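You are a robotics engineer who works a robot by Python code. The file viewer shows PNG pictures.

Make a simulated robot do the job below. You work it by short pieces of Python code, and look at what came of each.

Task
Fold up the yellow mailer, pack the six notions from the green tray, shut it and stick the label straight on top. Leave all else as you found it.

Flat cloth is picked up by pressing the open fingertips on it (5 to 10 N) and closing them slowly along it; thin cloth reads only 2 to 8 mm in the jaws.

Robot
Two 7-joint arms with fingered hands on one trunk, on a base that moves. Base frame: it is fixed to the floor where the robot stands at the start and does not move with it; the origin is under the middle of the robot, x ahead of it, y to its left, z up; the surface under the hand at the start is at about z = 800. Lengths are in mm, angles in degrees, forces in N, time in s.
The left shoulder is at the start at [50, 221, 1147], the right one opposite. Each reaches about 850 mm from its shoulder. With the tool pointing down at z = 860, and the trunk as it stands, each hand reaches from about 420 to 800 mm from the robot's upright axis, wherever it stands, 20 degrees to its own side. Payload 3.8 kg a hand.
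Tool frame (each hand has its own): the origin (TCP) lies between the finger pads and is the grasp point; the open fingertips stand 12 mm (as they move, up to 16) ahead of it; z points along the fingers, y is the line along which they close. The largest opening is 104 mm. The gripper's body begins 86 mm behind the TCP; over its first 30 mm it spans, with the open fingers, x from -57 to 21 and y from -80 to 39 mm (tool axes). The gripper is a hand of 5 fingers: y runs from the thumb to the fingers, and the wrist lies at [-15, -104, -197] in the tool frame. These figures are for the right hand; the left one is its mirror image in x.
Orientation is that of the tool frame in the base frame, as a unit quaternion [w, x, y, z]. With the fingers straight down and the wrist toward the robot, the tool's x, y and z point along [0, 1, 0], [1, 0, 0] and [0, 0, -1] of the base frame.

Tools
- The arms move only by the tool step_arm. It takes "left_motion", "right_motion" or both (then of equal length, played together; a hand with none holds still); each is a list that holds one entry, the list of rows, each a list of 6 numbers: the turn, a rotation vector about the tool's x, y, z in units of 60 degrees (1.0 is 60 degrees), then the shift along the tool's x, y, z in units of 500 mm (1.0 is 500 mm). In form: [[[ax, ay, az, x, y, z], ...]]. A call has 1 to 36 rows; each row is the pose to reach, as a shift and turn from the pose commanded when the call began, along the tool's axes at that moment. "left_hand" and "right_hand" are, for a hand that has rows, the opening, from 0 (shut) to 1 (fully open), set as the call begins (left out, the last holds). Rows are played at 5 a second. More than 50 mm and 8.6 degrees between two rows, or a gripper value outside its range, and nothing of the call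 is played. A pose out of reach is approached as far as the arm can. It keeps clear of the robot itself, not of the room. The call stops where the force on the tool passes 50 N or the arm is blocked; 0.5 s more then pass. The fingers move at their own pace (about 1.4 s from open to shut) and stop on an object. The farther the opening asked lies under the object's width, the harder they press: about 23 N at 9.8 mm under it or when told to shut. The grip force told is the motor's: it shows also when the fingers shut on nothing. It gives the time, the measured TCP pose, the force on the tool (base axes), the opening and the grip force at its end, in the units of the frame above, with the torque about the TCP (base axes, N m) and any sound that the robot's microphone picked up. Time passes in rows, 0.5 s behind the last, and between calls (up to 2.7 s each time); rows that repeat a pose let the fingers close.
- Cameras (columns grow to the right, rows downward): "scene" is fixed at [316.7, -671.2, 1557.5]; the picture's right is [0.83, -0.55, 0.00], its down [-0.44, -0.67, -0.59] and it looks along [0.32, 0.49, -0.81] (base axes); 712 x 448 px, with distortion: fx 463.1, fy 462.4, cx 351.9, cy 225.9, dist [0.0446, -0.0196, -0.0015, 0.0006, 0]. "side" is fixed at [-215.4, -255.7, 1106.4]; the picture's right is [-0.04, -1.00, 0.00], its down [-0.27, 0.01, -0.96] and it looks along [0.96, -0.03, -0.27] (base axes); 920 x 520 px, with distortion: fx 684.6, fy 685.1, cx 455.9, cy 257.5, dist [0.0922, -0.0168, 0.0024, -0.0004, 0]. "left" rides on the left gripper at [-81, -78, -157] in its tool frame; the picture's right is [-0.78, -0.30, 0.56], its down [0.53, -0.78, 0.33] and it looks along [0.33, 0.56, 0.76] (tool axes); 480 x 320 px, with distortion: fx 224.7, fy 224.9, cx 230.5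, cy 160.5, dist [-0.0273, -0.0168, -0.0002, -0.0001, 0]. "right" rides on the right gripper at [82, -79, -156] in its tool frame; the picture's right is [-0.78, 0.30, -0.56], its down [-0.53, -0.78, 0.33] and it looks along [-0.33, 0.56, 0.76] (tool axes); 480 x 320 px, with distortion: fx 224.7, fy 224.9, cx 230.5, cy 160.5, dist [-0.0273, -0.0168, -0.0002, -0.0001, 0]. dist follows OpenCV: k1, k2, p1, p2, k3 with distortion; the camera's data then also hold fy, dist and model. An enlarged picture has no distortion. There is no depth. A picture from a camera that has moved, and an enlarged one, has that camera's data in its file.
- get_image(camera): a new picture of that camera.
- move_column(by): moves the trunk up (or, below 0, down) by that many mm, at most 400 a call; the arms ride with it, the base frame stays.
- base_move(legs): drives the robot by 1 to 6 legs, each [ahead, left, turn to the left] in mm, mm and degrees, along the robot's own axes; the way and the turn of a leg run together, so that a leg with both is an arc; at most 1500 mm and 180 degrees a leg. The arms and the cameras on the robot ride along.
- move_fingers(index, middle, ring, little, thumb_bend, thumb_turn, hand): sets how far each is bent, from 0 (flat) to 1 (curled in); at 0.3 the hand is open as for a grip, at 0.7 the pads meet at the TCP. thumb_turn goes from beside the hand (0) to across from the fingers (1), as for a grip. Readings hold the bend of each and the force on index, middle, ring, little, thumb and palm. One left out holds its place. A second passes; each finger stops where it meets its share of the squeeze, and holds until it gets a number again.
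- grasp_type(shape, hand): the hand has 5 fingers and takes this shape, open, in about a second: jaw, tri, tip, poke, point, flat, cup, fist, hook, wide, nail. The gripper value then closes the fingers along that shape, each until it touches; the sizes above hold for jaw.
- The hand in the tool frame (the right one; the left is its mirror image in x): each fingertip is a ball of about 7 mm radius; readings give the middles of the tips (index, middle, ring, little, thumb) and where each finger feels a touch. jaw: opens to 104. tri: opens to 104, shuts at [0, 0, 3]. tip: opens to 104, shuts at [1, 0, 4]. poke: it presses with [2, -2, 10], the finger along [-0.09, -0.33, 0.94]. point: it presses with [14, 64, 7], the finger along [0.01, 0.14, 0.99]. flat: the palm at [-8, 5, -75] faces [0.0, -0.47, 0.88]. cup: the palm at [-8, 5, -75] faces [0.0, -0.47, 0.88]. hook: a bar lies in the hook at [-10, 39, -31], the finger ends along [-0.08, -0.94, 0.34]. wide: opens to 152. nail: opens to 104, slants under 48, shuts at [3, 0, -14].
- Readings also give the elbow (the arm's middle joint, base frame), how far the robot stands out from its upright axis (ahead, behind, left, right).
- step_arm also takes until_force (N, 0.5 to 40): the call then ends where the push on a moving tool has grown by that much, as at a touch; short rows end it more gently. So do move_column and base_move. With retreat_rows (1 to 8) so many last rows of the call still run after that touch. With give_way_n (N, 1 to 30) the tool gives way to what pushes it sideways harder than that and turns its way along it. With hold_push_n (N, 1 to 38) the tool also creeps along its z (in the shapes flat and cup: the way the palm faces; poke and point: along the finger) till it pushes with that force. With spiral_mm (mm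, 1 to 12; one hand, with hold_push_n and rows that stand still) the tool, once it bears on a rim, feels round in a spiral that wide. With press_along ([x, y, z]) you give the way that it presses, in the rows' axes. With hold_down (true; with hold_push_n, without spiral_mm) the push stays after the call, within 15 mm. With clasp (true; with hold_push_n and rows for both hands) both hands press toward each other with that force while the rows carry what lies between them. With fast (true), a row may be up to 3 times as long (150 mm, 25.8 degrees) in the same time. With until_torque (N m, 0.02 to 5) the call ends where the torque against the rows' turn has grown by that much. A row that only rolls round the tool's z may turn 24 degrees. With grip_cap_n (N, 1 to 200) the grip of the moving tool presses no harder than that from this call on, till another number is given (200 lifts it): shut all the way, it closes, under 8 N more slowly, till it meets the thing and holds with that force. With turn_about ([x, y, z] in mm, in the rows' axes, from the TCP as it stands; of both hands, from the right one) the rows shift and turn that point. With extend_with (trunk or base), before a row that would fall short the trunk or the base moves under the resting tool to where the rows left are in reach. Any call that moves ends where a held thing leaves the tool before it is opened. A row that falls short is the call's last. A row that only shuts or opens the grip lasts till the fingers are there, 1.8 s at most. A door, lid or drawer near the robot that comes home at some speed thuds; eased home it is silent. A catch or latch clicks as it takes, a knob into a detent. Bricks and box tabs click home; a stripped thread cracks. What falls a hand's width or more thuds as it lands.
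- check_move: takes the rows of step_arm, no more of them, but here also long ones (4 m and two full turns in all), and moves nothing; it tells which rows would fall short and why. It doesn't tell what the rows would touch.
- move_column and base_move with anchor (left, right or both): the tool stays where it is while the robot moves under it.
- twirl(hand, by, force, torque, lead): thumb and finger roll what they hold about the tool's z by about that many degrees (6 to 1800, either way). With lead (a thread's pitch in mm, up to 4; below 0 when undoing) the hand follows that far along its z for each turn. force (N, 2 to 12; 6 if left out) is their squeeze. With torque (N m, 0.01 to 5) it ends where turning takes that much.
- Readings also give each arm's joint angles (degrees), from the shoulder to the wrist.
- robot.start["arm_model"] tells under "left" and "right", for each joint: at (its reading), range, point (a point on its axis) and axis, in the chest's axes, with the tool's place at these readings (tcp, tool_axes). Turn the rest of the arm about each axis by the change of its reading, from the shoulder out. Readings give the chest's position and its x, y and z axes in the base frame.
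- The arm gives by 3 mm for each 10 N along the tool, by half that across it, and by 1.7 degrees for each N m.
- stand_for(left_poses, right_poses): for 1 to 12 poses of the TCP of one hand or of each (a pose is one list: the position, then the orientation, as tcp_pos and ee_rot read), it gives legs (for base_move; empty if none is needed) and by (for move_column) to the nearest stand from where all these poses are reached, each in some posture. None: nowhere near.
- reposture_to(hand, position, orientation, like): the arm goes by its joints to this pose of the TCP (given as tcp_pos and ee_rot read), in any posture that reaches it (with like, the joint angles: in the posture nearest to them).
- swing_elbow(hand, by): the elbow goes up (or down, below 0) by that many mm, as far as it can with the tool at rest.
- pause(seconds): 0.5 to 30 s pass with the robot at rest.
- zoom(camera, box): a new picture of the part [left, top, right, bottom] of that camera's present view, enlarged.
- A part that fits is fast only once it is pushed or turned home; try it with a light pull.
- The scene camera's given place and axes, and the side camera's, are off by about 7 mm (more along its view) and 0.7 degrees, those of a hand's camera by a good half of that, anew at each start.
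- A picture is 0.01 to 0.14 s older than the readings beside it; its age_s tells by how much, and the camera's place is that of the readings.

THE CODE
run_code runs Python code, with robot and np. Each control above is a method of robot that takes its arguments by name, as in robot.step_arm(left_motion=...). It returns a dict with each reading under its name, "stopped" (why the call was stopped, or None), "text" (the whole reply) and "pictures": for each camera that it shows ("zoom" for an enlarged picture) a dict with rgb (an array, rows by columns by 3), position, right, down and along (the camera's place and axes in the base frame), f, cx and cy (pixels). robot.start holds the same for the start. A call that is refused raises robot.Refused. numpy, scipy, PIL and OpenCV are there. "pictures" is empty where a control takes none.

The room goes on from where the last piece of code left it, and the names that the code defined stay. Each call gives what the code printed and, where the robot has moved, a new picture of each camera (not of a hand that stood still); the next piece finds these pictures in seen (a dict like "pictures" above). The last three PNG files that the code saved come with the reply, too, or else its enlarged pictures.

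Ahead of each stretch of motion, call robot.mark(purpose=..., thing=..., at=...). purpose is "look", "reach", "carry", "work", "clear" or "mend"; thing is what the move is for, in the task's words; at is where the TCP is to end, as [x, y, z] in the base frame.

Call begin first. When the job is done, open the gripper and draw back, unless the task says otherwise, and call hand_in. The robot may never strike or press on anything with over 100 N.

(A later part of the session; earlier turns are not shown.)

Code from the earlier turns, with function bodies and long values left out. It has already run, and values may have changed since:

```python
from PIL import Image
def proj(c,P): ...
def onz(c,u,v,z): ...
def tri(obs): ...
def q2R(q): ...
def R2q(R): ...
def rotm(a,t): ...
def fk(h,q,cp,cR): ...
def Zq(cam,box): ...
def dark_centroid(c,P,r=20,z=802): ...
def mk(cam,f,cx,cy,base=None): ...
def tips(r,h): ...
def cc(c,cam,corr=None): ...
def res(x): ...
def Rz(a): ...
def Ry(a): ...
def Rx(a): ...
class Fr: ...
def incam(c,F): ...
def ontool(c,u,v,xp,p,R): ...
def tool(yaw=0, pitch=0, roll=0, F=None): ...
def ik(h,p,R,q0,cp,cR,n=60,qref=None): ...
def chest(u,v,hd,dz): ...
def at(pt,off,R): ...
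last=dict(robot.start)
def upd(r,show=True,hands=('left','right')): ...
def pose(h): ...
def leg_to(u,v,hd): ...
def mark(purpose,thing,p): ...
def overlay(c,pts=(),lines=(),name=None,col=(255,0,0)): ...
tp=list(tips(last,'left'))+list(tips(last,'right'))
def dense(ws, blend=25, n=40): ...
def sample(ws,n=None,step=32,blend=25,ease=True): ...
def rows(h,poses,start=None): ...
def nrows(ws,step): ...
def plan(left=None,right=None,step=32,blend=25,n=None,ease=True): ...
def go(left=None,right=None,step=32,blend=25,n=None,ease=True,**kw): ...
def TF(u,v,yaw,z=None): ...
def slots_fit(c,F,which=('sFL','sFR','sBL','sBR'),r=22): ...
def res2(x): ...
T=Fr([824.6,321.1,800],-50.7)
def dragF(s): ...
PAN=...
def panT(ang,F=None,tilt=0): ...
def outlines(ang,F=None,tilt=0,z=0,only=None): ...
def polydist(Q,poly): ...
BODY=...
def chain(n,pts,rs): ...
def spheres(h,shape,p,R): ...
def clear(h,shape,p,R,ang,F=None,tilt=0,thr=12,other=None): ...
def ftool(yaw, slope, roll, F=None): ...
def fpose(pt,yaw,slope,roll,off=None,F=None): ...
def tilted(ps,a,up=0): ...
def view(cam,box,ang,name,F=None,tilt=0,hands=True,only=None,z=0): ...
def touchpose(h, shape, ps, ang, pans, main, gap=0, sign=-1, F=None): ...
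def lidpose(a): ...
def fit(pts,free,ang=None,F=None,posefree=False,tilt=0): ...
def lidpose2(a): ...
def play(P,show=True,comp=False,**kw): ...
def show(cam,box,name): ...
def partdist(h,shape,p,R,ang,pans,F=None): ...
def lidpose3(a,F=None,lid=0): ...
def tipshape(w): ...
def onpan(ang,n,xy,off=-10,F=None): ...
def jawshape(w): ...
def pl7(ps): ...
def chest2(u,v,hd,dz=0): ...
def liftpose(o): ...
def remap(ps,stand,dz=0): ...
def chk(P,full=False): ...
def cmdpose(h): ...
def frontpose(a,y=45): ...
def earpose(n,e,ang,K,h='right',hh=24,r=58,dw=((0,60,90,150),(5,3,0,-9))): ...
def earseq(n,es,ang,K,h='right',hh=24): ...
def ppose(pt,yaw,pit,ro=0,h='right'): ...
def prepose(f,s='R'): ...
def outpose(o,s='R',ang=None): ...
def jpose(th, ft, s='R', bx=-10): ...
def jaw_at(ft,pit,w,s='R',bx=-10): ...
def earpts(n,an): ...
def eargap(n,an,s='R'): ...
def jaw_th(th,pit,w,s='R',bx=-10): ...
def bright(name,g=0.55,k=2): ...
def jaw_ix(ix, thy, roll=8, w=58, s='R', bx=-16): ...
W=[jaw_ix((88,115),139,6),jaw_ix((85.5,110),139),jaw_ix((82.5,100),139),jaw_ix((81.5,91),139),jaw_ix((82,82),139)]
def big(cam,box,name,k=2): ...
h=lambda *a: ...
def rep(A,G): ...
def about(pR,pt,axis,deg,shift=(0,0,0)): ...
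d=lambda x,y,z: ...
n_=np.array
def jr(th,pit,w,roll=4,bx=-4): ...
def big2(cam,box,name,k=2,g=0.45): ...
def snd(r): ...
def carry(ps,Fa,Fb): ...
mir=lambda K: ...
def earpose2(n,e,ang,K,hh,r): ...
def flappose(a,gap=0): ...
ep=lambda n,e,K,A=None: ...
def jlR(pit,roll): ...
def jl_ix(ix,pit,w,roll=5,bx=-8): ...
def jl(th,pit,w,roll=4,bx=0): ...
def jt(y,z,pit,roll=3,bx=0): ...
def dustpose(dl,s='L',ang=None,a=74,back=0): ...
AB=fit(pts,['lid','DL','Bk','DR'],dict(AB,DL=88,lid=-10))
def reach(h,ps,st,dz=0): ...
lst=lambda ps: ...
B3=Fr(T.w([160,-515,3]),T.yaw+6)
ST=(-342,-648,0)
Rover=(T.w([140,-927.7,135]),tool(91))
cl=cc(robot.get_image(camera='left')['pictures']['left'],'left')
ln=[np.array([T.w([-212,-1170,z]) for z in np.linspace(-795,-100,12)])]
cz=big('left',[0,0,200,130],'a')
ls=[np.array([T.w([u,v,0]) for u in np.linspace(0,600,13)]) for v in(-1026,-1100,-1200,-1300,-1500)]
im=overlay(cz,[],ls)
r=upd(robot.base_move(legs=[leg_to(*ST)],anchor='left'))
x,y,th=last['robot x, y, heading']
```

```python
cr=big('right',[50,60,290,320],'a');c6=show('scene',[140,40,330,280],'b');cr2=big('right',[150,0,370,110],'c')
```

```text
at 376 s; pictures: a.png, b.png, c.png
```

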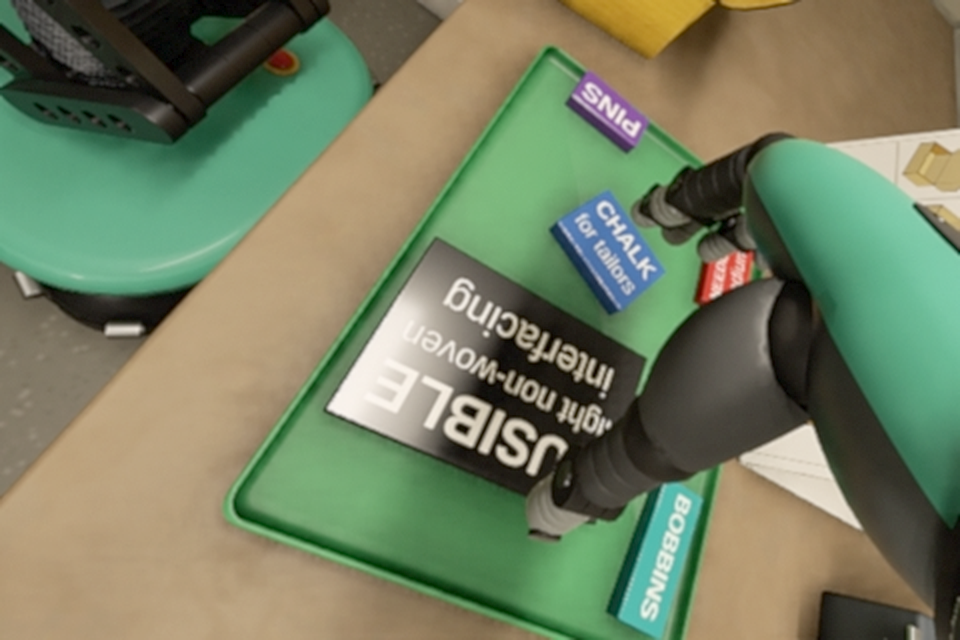

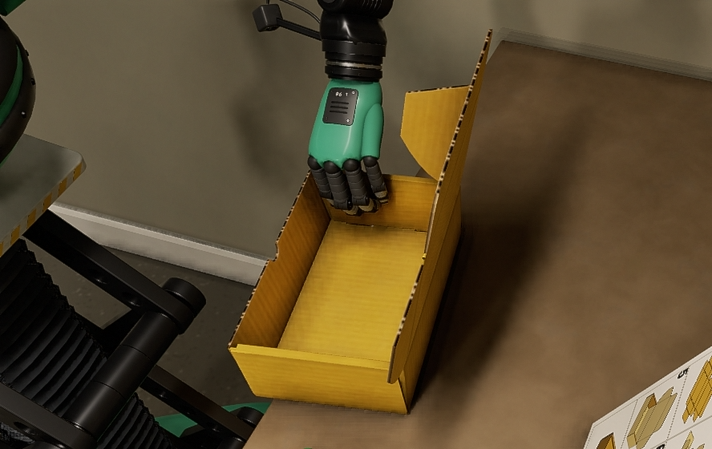

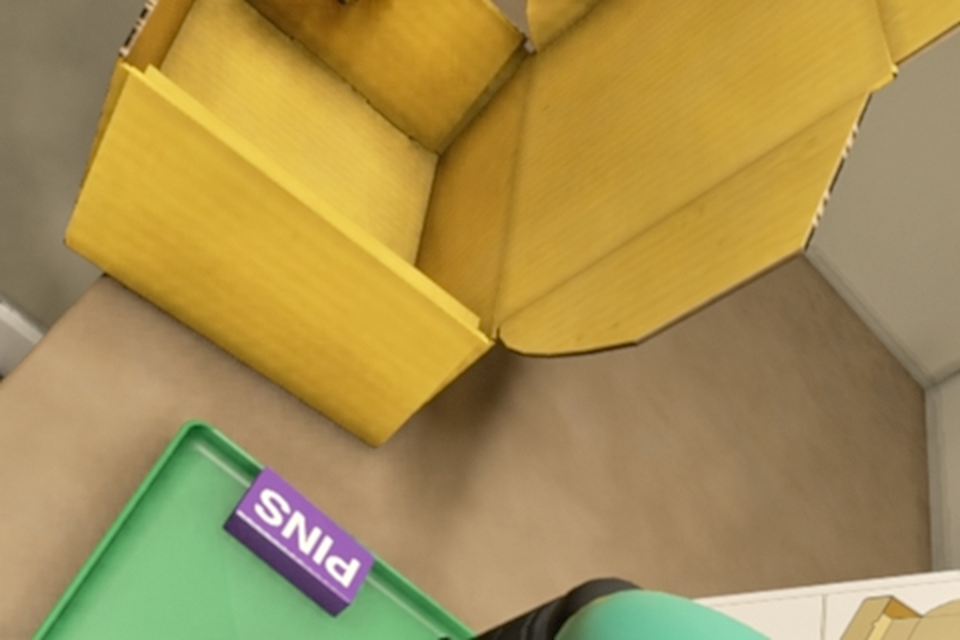

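```python
def Tz(c,u,v,z,k=2): return T.l(onz(c,u/k,v/k,800+z))[:2].round(1).tolist()
print('FUS',[Tz(cr,*uv,16) for uv in[(437,238),(645,357),(326,408)]])
print('CHALK',[Tz(cr,*uv,20) for uv in[(609,190),(664,270),(621,309),(558,224)]])
print('PINS',[Tz(cr2,*uv,18) for uv in[(266,468),(375,556),(350,600),(237,511)]])
print('BOB',[Tz(cr,*uv,19) for uv in[(702,496),(660,637),(618,617)]])
print('rim top',[Tz(cr,*uv,15) for uv in[(715,480),(684,620),(232,500),(400,570),(400,250),(548,47)]], Tz(cr2,430,600,15))
pts=[(c6,'OR',(80,-129,-1.5),n_([407,413])),(c6,'OR',(-80,-129,-1.5),n_([254,395])),(c6,'OR',(-80,-208,-3),n_([230,349])),(c6,'F',(-158,125.5,-1.5),n_([309,171])),(c6,'DL',(281.5,187.5,-1.5),n_([406,93])),(c6,'DR',(281.5,-187.5,-1.5),n_([393,346])),
(cr2,'OR',(80,-129,-1.5),h(377,446)),(cr2,'OR',(-80,-129,-1.5),h(66,243)),(cr2,'OR',(-80,-208,-3),h(128,70)),(cr2,'OR',(80,-208,-3),h(489,345)),(cr2,'DR',(281.5,-187.5,0),h(805,246)),(cr2,'lid',(313,-118.5,0),h(895,73)),(cr2,'base',(78.5,120.5,0),h(439,154))]
AB,G=fit(pts,['F','lid','DR','DL'],AB,posefree=True);B=G
```

```text
FUS [[73.5, -879.7], [219.6, -876.0], [74.6, -977.3]]
CHALK [[149.5, -785.2], [209.9, -814.3], [190.0, -858.1], [128.8, -831.2]]
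PINS [[97.0, -702.9], [155.6, -703.3], [153.6, -733.3], [95.9, -732.5]]
BOB [[286.3, -936.8], [280.1, -1011.1], [251.1, -1009.7]]
rim top [[296.7, -923.3], [296.6, -999.8], [64.4, -1020.2], [138.0, -1022.7], [61.5, -895.9], [63.7, -706.5]] [188.6, -700.0]
{'F': 85.7, 'Bk': 86.1, 'lid': -11.3, 'DR': 3.7, 'FL': 90, 'FR': 90, 'BL': 90, 'BR': 90, 'OL': 90, 'OR': 90, 'SL': 75, 'SR': 75, 'IL': 105, 'IR': 105, 'DL': 104.9} res [2.1, -0.9, 3.4, 0.2, 2.3, 2.3, 0.1, -1.9, -1.2, 0.0, 0.7, -0.3, -0.9, 0.6, -1.9, -0.5, 1.6, 0.5, -3.5, -3.7, -2.4, 0.5, -2.1, 1.7, -3.7, 4.6] [  35.3 -513.5    3. ] 10.8
at 376 s; pictures: none, as the robot has not moved
```

```python
Bt=Fr(B3.o,B3.yaw+1.5)
Lc=carry(pose('left'),B,Bt);Lc=(Lc[0]-[0,0,1],Lc[1])
Rg=(T.w([138,-927.8,17.5]),tool(91))
mark('reach','fusible interfacing',Rg[0])
r=upd(robot.grasp_type(shape='wide',hand='right'),hands=['right']);print(last['right_fingertips'])
P={'left':sample([pose('left'),Lc],n=9),'right':sample([pose('right'),(T.w([138,-927.8,60]),tool(91)),Rg],n=9)}
r=chk(P)
if 'every row' in r['text']:
    r=play(P,right_hand=112/152,grip_cap_n=14);print(snd(r),last['right_fingertips'],T.l(tips(last,'right')).round(0).tolist())
cr=big('right',[100,100,300,300],'a');c6=show('scene',[200,60,390,310],'b')
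```

```text
t 376.8 stopped: None {}
  right T [ 141.5 -929.4  136.7] F [ 0.3  0.2 -0.2] w 149.8 ff [0.0, 0.0, 0.0, 0.0, 0.1, 0.0] q [62, 62, -50, 89, 108, -86, -69] elb [ -156. -1120.   295.]
[[6.4, 82.4, -12.9], [-10.7, 81.5, -13.3], [-27.8, 81.1, -15.4], [-45.0, 74.1, -33.8], [2.0, -82.8, -14.5]]
every row is in reach
t 379.0 stopped: None {}
  left T [ 104.6 -397.6   41.6] F [-1.1  0.1  0.3] w 4.8 ff [6.6, 4.3, 1.6, 0.2, 12.7, 0.0] q [47, 68, -52, 101, 105, -65, -70] elb [-193. -167.  284.]
  right T [ 138.6 -929.8   17.7] F [-0.1  0.6 -0.2] w 109.7 ff [0.0, 0.0, 0.0, 0.1, 0.0, 0.0] q [51, 58, -52, 83, 105, -75, -80] elb [ -163. -1106.   258.]
[] [[6.2, 63.2, 0.8], [-10.1, 62.6, 1.9], [-28.7, 63.5, -1.3], [-42.7, 59.9, -21.9], [-0.1, -63.6, 0.4]] [[131.0, -867.0, 17.0], [148.0, -867.0, 16.0], [166.0, -866.0, 19.0], [180.0, -869.0, 39.0], [140.0, -993.0, 17.0]]
at 379 s; pictures: scene, right, left, side, a.png, b.png
```

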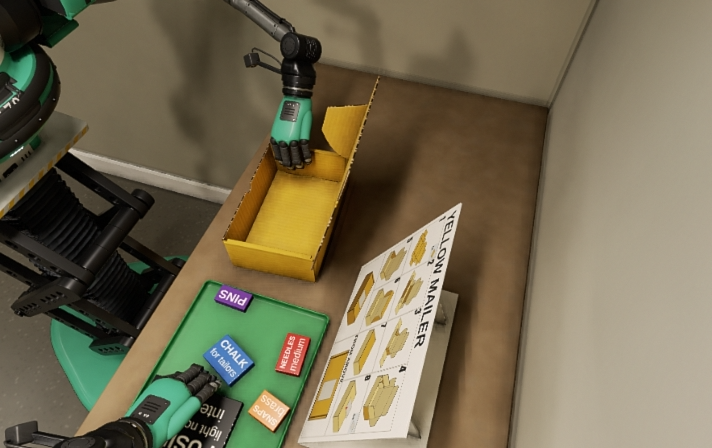

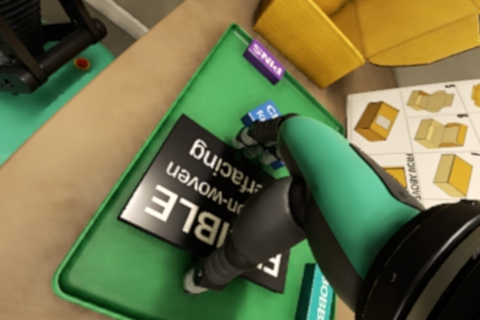

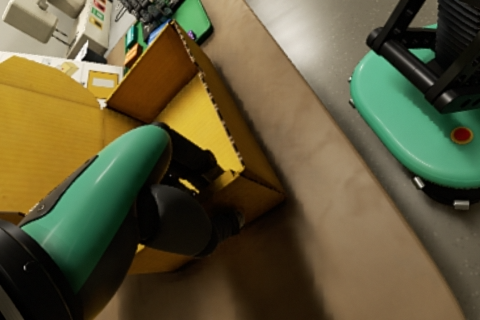

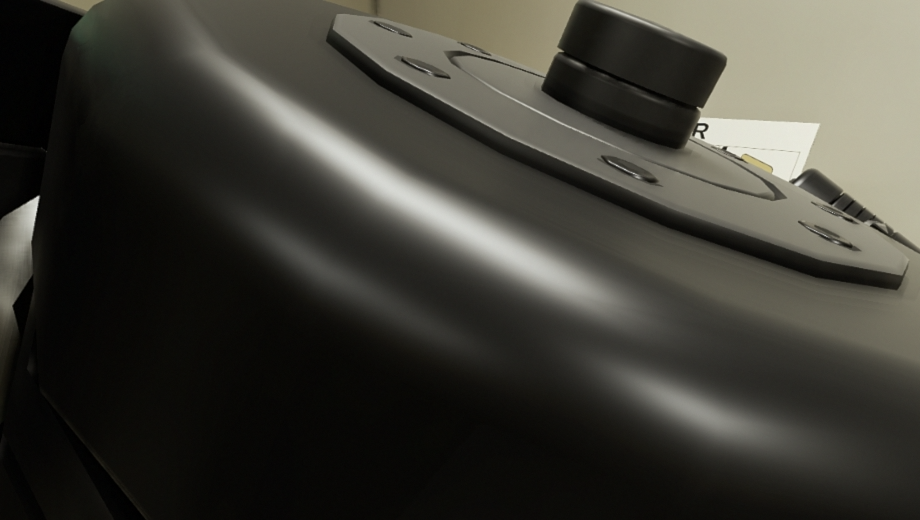

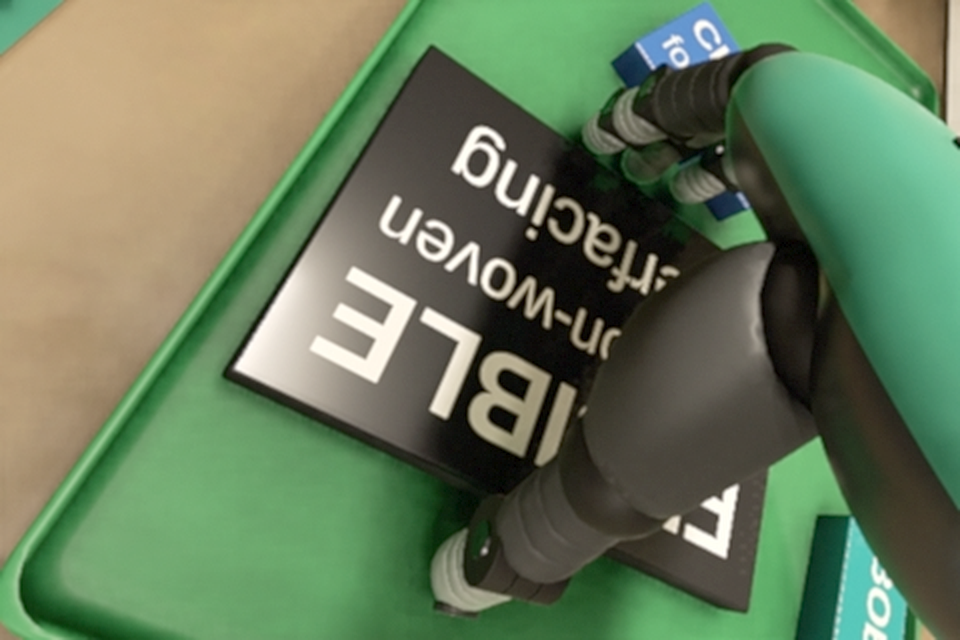

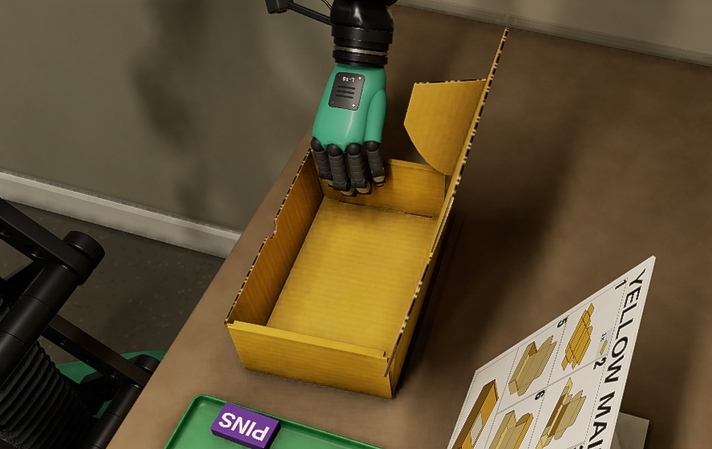

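```python
import inspect
print(T.l(Bt.o),Bt.yaw-T.yaw, T.l(B.o))
for k in ['left','right']:
    print(k,T.l(last[k+'_tcp_pos']).round(1),last[k+'_gripper_width'],last[k+'_shape'])
print({k:(v[3] if len(v)>3 else None) for k,v in PAN.items()})
c=view('scene',[200,60,390,310],AB,'a',F=Bt)
c0=show('scene',[0,0,712,448],'b')
```

```text
[ 160. -515.    3.] 7.5 [  35.3482164  -513.45315573    3.        ]
left [ 104.6 -397.6   41.6] 4.8 jaw
right [ 138.6 -929.8   17.7] 109.7 wide
{'base': [(-80, -129), (-80, 129), (80, 129), (80, -129)], 'F': [(-80, -125.5), (-80, 125.5), (-158, 125.5), (-158, -125.5)], 'Bk': [(80, -125.5), (80, 125.5), (158.5, 125.5), (158.5, -125.5)], 'lid': [(158.5, -118.5), (158.5, 118.5), (313, 118.5), (313, -118.5)], 'tuck': [(313, -113), (313, 113), (365, 113), (378, 107), (385, 92), (385, -92), (378, -107), (365, -113)], 'FL': [(-83, 125.5), (-83, 197), (-87, 201), (-139.5, 201), (-151, 176), (-155, 125.5)], 'BL': [(83, 125.5), (83, 197), (87, 201), (139.5, 201), (151, 176), (155, 125.5)], 'DL': [(161, 118.5), (162, 128), (168, 143), (178, 155), (200, 172), (226, 187.5), (281.5, 187.5), (306, 118.5)], 'OL': [(-80, 129), (-80, 208), (80, 208), (80, 129)], 'SL': [(-77, 208), (-77, 215), (77, 215), (77, 208)], 'IL': [(-77, 215), (-73.3, 290.3), (-58, 290.3), (-56, 294), (-28, 294), (-26, 290.3), (26, 290.3), (28, 294), (56, 294), (58, 290.3), (73.3, 290.3), (77, 215)], 'FR': [(-83, -125.5), (-83, -197), (-87, -201), (-139.5, -201), (-151, -176), (-155, -125.5)], 'BR': [(83, -125.5), (83, -197), (87, -201), (139.5, -201), (151, -176), (155, -125.5)], 'DR': [(161, -118.5), (162, -128), (168, -143), (178, -155), (200, -172), (226, -187.5), (281.5, -187.5), (306, -118.5)], 'OR': [(-80, -129), (-80, -208), (80, -208), (80, -129)], 'SR': [(-77, -208), (-77, -215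), (77, -215), (77, -208)], 'IR': [(-77, -215), (-73.3, -290.3), (-58, -290.3), (-56, -294), (-28, -294), (-26, -290.3), (26, -290.3), (28, -294), (56, -294), (58, -290.3), (73.3, -290.3), (77, -215)]}
at 379 s; pictures: a.png, b.png
```

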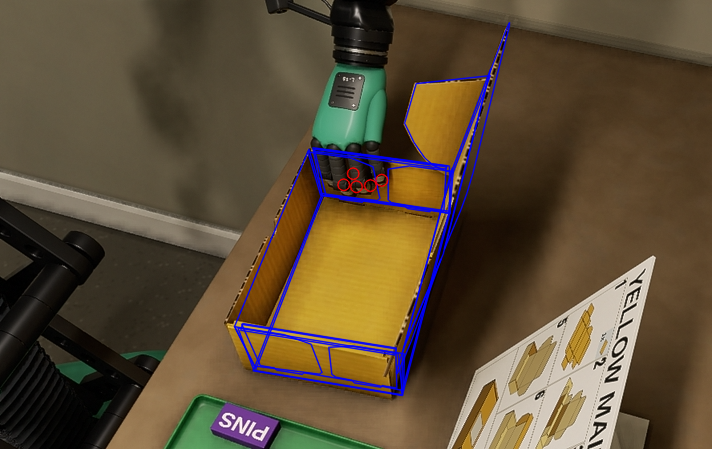

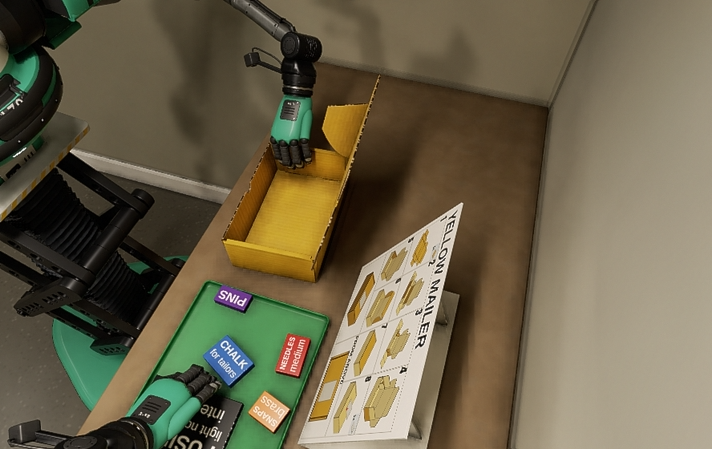

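```python
c7=big('scene',[210,220,350,300],'a')
c8=big('scene',[240,60,400,220],'b')
print(c7['rgb'].shape,c8['rgb'].shape)
```

```text
(449, 712, 3) (449, 712, 3)
at 379 s; pictures: a.png, b.png
```

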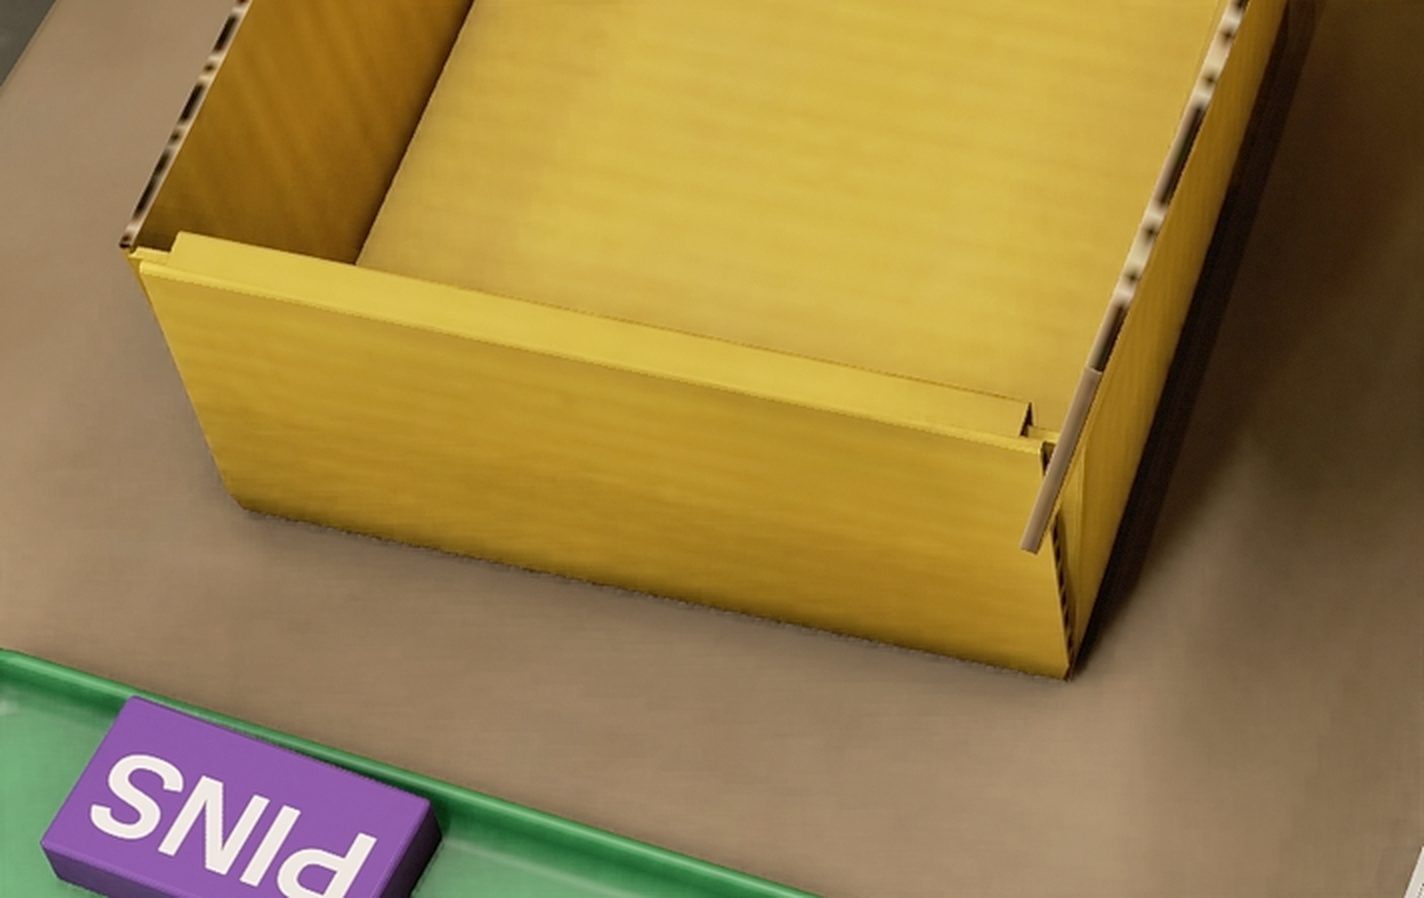

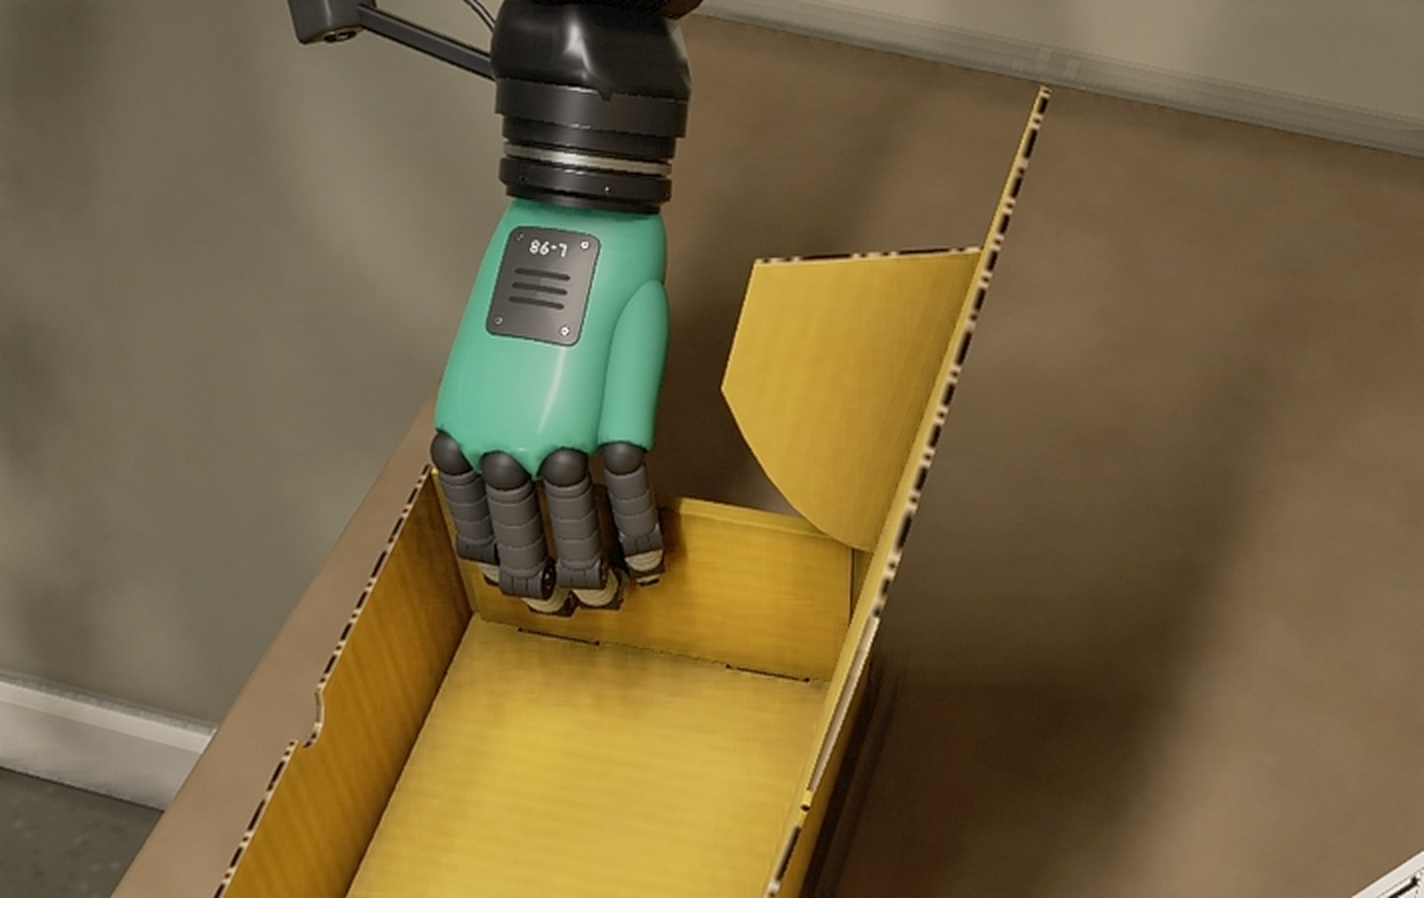

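```python
pts=[(c7,'OR',(-80,-129,-1.5),h(240,506)),(c7,'OR',(80,-129,-1.5),h(1068,679)),(c7,'OR',(-80,-208,-1.5),h(141,270)),(c7,'OR',(80,-208,-1.5),h(1041,450)),
(c7,'F',(-158,-125.5),h(126,242)),(c8,'F',(-158,125.5),h(429,466)),(c8,'DL',(281.5,187.5),h(755,262)),(c8,'DL',(226,187.5),h(722,388)),(c8,'DL',(306,118.5),h(982,250))]
A2,G=fit(pts,['F','lid','DL'],AB,F=Bt,posefree=True)
c=view('scene',[200,60,390,310],A2,'a',F=G)
print(G.l(pose('left')[0]))
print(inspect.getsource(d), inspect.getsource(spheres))
```

```text
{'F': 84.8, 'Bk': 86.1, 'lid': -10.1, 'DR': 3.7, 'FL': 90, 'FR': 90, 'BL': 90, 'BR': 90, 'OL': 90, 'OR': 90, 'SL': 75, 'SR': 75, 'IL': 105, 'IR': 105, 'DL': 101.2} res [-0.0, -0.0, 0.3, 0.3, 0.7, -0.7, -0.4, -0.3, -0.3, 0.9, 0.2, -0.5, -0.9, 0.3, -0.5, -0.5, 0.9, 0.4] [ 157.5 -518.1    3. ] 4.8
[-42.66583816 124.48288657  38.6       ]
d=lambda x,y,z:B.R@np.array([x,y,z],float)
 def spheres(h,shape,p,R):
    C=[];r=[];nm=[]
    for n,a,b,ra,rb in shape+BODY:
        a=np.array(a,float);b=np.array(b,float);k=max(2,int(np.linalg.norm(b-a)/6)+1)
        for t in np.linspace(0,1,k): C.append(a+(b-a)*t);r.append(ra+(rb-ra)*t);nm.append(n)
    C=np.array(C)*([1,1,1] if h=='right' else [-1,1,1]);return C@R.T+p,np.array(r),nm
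at 379 s; pictures: a.png
```

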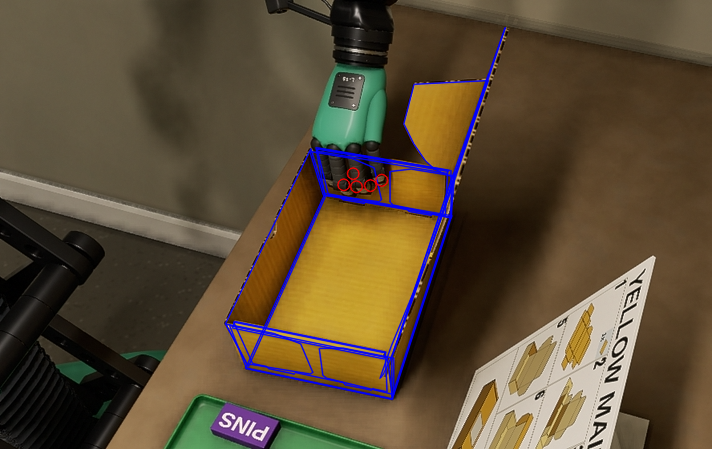

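```python
B=G;AB=A2
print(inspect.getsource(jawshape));print(BODY);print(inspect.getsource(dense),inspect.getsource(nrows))
print(last['right_fingertips'],last['left_fingertips'])
print(tips(last,'right'))
print([(T.l(x)).round(1) for x in tips(last,'right')])
print(last['right_bend'], last['right_joint angles'])
```

```text
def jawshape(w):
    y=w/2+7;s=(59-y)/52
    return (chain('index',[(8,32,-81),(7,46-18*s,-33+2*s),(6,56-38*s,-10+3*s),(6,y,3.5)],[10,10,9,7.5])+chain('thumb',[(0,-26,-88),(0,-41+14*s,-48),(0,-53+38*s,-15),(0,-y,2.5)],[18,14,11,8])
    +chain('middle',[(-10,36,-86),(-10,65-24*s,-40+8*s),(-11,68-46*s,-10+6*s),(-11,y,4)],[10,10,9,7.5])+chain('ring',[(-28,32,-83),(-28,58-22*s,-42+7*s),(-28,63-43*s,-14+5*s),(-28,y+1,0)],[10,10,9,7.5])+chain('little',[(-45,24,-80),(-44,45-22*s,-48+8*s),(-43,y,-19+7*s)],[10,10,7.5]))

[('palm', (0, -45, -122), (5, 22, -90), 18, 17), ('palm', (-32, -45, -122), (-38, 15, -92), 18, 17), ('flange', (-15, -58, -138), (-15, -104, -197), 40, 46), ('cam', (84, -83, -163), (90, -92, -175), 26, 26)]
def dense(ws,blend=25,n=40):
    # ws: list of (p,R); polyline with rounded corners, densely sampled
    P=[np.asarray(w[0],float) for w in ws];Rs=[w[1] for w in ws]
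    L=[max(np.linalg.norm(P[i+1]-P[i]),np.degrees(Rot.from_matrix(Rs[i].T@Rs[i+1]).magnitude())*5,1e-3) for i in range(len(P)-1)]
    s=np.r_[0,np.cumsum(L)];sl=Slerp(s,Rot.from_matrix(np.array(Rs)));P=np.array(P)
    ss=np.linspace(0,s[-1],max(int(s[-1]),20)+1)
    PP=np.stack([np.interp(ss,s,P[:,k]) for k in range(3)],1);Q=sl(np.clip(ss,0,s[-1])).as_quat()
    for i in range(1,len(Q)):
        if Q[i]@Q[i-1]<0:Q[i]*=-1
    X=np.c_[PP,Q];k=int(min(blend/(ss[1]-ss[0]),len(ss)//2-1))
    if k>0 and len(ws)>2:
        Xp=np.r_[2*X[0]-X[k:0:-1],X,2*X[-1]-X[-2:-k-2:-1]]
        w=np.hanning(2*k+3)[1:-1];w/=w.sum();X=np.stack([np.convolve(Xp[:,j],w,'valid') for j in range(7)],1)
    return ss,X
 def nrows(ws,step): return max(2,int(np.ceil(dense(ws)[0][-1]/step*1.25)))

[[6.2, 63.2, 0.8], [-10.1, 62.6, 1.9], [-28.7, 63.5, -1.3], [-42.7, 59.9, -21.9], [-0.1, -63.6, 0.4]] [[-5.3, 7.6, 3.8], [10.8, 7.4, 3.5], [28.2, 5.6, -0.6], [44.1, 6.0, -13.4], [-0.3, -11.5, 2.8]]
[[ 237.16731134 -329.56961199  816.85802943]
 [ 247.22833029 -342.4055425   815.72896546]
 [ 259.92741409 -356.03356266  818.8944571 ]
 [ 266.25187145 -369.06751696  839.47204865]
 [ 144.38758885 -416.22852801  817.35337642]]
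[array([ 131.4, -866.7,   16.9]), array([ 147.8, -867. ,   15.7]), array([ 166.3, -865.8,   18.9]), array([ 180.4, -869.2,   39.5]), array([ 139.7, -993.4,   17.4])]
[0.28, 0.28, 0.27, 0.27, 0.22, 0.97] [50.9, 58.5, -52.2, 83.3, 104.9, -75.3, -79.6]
at 379 s; pictures: none, as the robot has not moved
```

```python
def itempts(cT,L,W,ax,z0,z1):
    # item as points (world), centre in T, L along axis ax
    g=[(a,b,z) for a in np.linspace(-L/2,L/2,9) for b in np.linspace(-W/2,W/2,7) for z in(z0,z1)]
    g=np.array(g);P=np.c_[(g@Rz(ax).T)[:,:2]+cT,g[:,2]]
    return np.array([T.w(*p) for p in P])
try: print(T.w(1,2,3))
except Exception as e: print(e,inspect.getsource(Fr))
def pathclear(h,ps,shape,item=None,grip=None,ang=None,other=None,thr=10):
    ang=ang or AB;TT=panT(ang,B,0)
    for i,(p,R) in enumerate(ps):
        o=clear(h,shape,p,R,ang,thr=thr,other=other)
        if item is not None:
            Q=((item-grip[0])@grip[1])@R.T+p
            for n,(Rp,op) in TT.items():
                dd=polydist((Q-op)@Rp,PAN[n][3]).min()
                if dd<thr: o['item-'+n]=round(float(dd),1)
        print(i,B.l(p).round(0),o)
LH=lambda:('left',jawshape(6),*pose('left'))
gp=pose('right');it=itempts([147,-927.7],149,99,0,5,16)
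def bp(x,y,z,yaw=0,pit=0,ro=0): return (B.w(x,y,z),tool(yaw,pit,ro,F=B))
def tp(u,v,z,yaw=0,pit=0,ro=0): return (T.w(u,v,z),tool(yaw,pit,ro))
W=[tp(138.6,-929.8,62,91),tp(140,-760,122,25),bp(-3,-40,122,0),bp(-1,-6,100,0),bp(0,-6,15,0)]
P=plan(right=W,step=40,blend=35)
pathclear('right',P['right'],jawshape(99),it,gp,other=LH())
chk(P)
```

```text
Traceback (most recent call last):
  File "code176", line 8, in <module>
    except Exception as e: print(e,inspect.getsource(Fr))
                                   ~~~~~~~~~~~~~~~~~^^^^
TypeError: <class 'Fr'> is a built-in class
at 379 s; pictures: none, as the robot has not moved
```

```python
def itempts(cT,L,W,ax,z0,z1):
    g=np.array([(a,b,z) for a in np.linspace(-L/2,L/2,9) for b in np.linspace(-W/2,W/2,7) for z in(z0,z1)])
    return T.w(np.c_[(g@Rz(ax).T)[:,:2]+cT,g[:,2]])
def pathclear(h,ps,shape,item=None,grip=None,ang=None,other=None,thr=10):
    ang=ang or AB;TT=panT(ang,B,0)
    for i,(p,R) in enumerate(ps):
        o=clear(h,shape,p,R,ang,thr=thr,other=other)
        if item is not None:
            Q=((item-grip[0])@grip[1])@R.T+p
            for n,(Rp,op) in TT.items():
                dd=polydist((Q-op)@Rp,PAN[n][3]).min()
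                if dd<thr: o['item-'+n]=round(float(dd),1)
        print(i,B.l(p).round(0),o)
LH=lambda:('left',jawshape(6),*pose('left'))
gp=pose('right');it=itempts([147,-927.7],149,99,0,5,16)
def bp(x,y,z,yaw=0,pit=0,ro=0): return (B.w([x,y,z]),tool(yaw,pit,ro,F=B))
def tp(u,v,z,yaw=0,pit=0,ro=0): return (T.w([u,v,z]),tool(yaw,pit,ro))
W=[tp(138.6,-929.8,62,91),tp(140,-760,122,25),bp(-3,-40,122,0),bp(-1,-6,100,0),bp(0,-6,15,0)]
P=plan(right=W,step=40,blend=35)
pathclear('right',P['right'],jawshape(99),it,gp,other=LH())
chk(P)
```

```text
0 [ -53. -409.   19.] {'TRAY': (-9.0, 'thumb')}
1 [ -53. -409.   33.] {'TRAY': (-3.7, 'middle')}
2 [ -53. -407.   53.] {}
3 [ -52. -394.   64.] {}
4 [ -50. -374.   71.] {}
5 [ -48. -354.   79.] {}
6 [ -46. -333.   86.] {}
7 [ -44. -313.   93.] {}
8 [ -42. -292.  100.] {}
9 [ -41. -272.  108.] {}
10 [ -39. -251.  115.] {}
11 [ -35. -223.  119.] {}
12 [ -28. -184.  120.] {}
13 [ -21. -144.  120.] {}
14 [ -14. -105.  121.] {}
15 [ -7. -66. 122.] {}
16 [ -2. -29. 114.] {}
17 [-1. -7. 87.] {}
18 [-0. -6. 56.] {'Bk': (8.7, 'middle')}
19 [-0. -6. 33.] {'Bk': (6.9, 'middle')}
20 [-0. -6. 20.] {'base': (8.0, 'middle'), 'Bk': (5.8, 'middle'), 'HAND': (23.7, 'cam', 'palm'), 'item-base': 6.7}
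21 [ 0. -6. 15.] {'base': (3.5, 'middle'), 'Bk': (5.5, 'middle'), 'TABLE': (6.5, 'middle'), 'HAND': (20.1, 'cam', 'palm'), 'item-base': 2.1}
every row is in reach
at 379 s; pictures: scene, side
```

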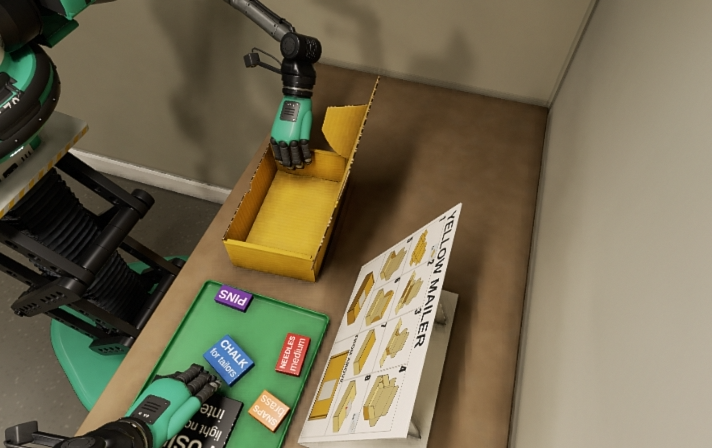

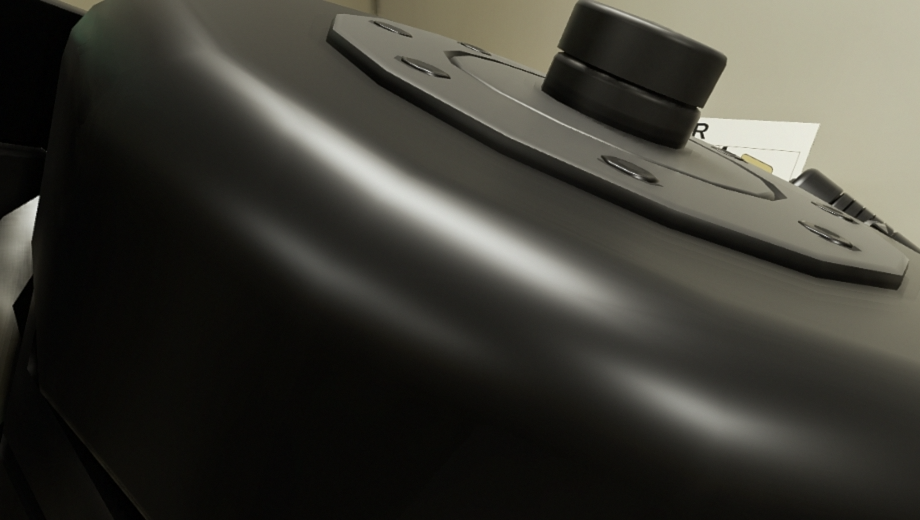

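```python
mark('reach','fusible interfacing (notion)',pose('right')[0])
r=upd(robot.step_arm(right_motion=[[[0]*6]*2],right_hand=0.55,grip_cap_n=14),hands=['right'])
print(last['right_grasp_force'],last['right_bend'])
```

```text
t 380.5 stopped: None {}
  right T [ 138.1 -928.9   18.1] F [0.3 0.9 2.1] w 90.4 ff [8.5, 4.7, 0.8, 0.1, 14.6, 0.0] q [51, 58, -52, 84, 105, -75, -79] elb [ -163. -1106.   258.]
14.3 [0.37, 0.36, 0.36, 0.43, 0.33, 0.98]
at 380 s; pictures: scene, right, side
```

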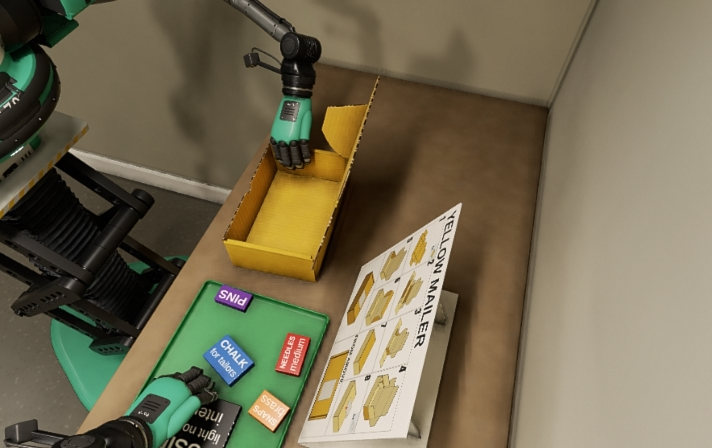

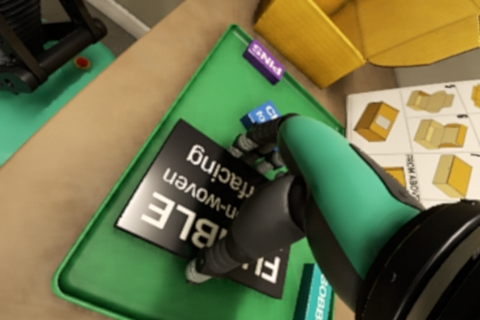

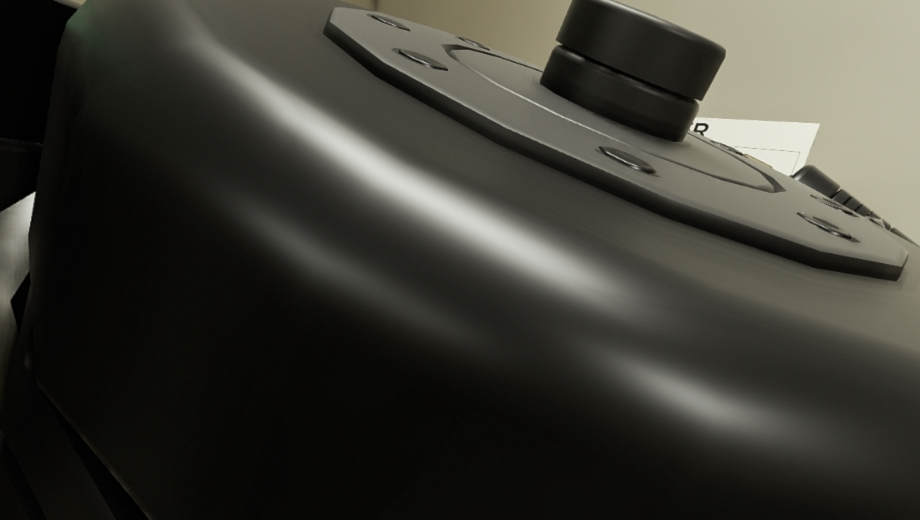

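```python
print([(T.l(x)).round(1) for x in tips(last,'right')]);print(last.get('right_touch'))
c=big('right',[100,90,340,320],'a')
```

```text
[array([ 131.6, -878.9,   13.9]), array([ 148.4, -877. ,   13.8]), array([ 165.2, -876.8,   17.2]), array([ 180.6, -883.8,   30.5]), array([ 139.1, -987.6,   16. ])]
[[6.3, 45.9, 3.9], [-10.5, 46.1, 4.4], [-27.8, 46.3, 0.7], None, [0.1, -52.7, 1.6]]
at 380 s; pictures: a.png
```

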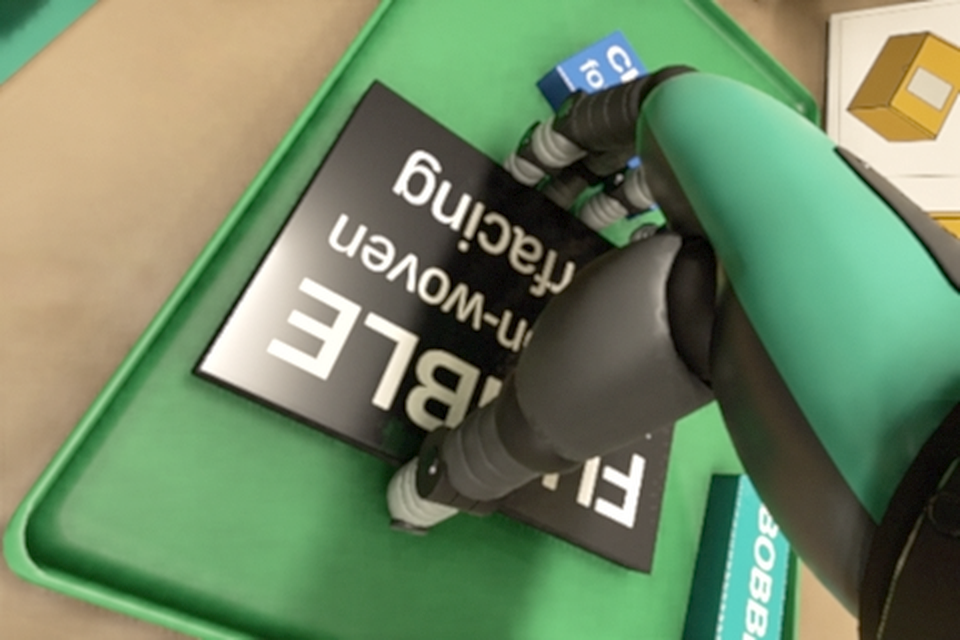

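```python
gp=pose('right');it=itempts([147,-932.2],149,99,0,5,16)
mark('carry','fusible interfacing (notion)',B.w([-1,-6,13.5]))
r=go(right=[tp(138.1,-928.9,45,91)],n=4)
print(last.get('right_touch'),last['right_grasp_force'])
```

```text
t 381.7 stopped: None {}
  right T [ 139.2 -928.5   45.8] F [ 0.5  0.6 -0.1] w 91.5 ff [8.0, 4.6, 1.2, 0.0, 13.1, 0.0] q [54, 60, -53, 86, 107, -77, -78] elb [ -167. -1115.   270.]
[[5.9, 46.2, 4.4], [-10.5, 46.6, 3.7], [-26.6, 46.0, 1.8], None, [0.5, -52.4, 2.7]] 13.9
at 382 s; pictures: scene, right, side
```

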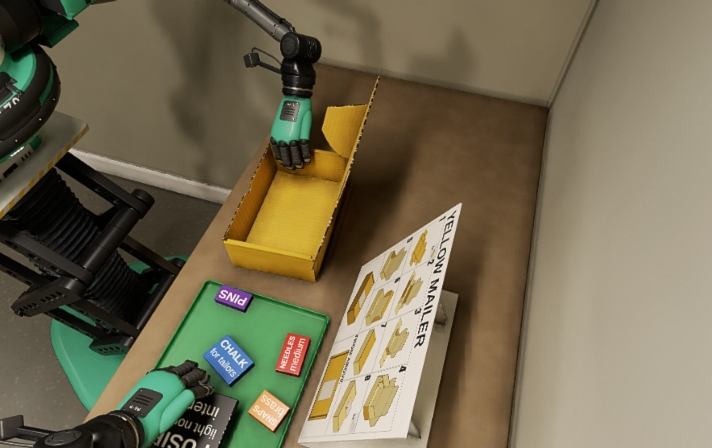

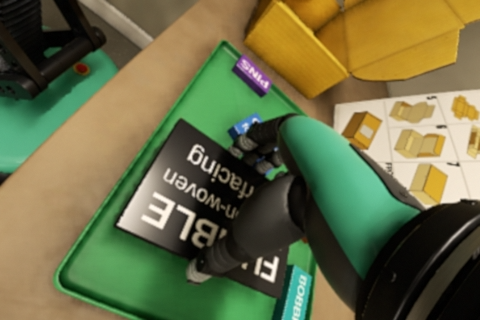

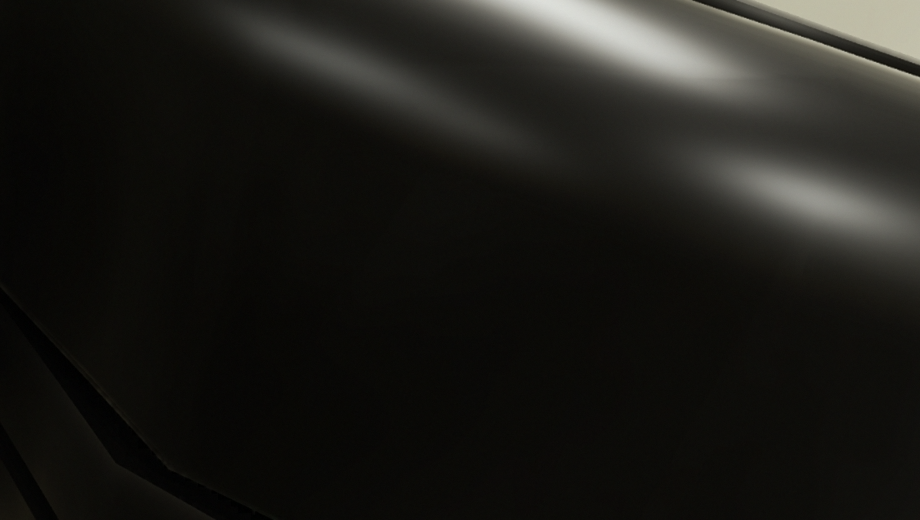

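```python
W=[tp(139,-900,85,85),tp(140,-760,122,25),bp(-3,-40,122,0),bp(-1,-6,100,0),bp(0,-6,14,0)]
P=plan(right=W,step=38,blend=35)
r=play(P)
print(B.l(pose('right')[0]).round(1),last.get('right_touch'),last['left_ft_force'])
```

```text
t 386.6 stopped: None {}
  right T [ 158.1 -523.4   17.1] F [-0.2 -1.5  3.7] w 90.0 ff [7.1, 4.4, 1.6, 0.0, 14.0, 0.0] q [62, 3, -78, 84, 20, -82, 72] elb [ -49. -859.  207.]
[ 0.2 -5.4 14.1] [[6.2, 46.1, 4.0], [-11.2, 45.7, 3.6], [-28.2, 46.8, -0.4], None, [-0.5, -52.7, 2.6]] [0.1, -0.8, 0.3]
at 387 s; pictures: scene, right, side
```

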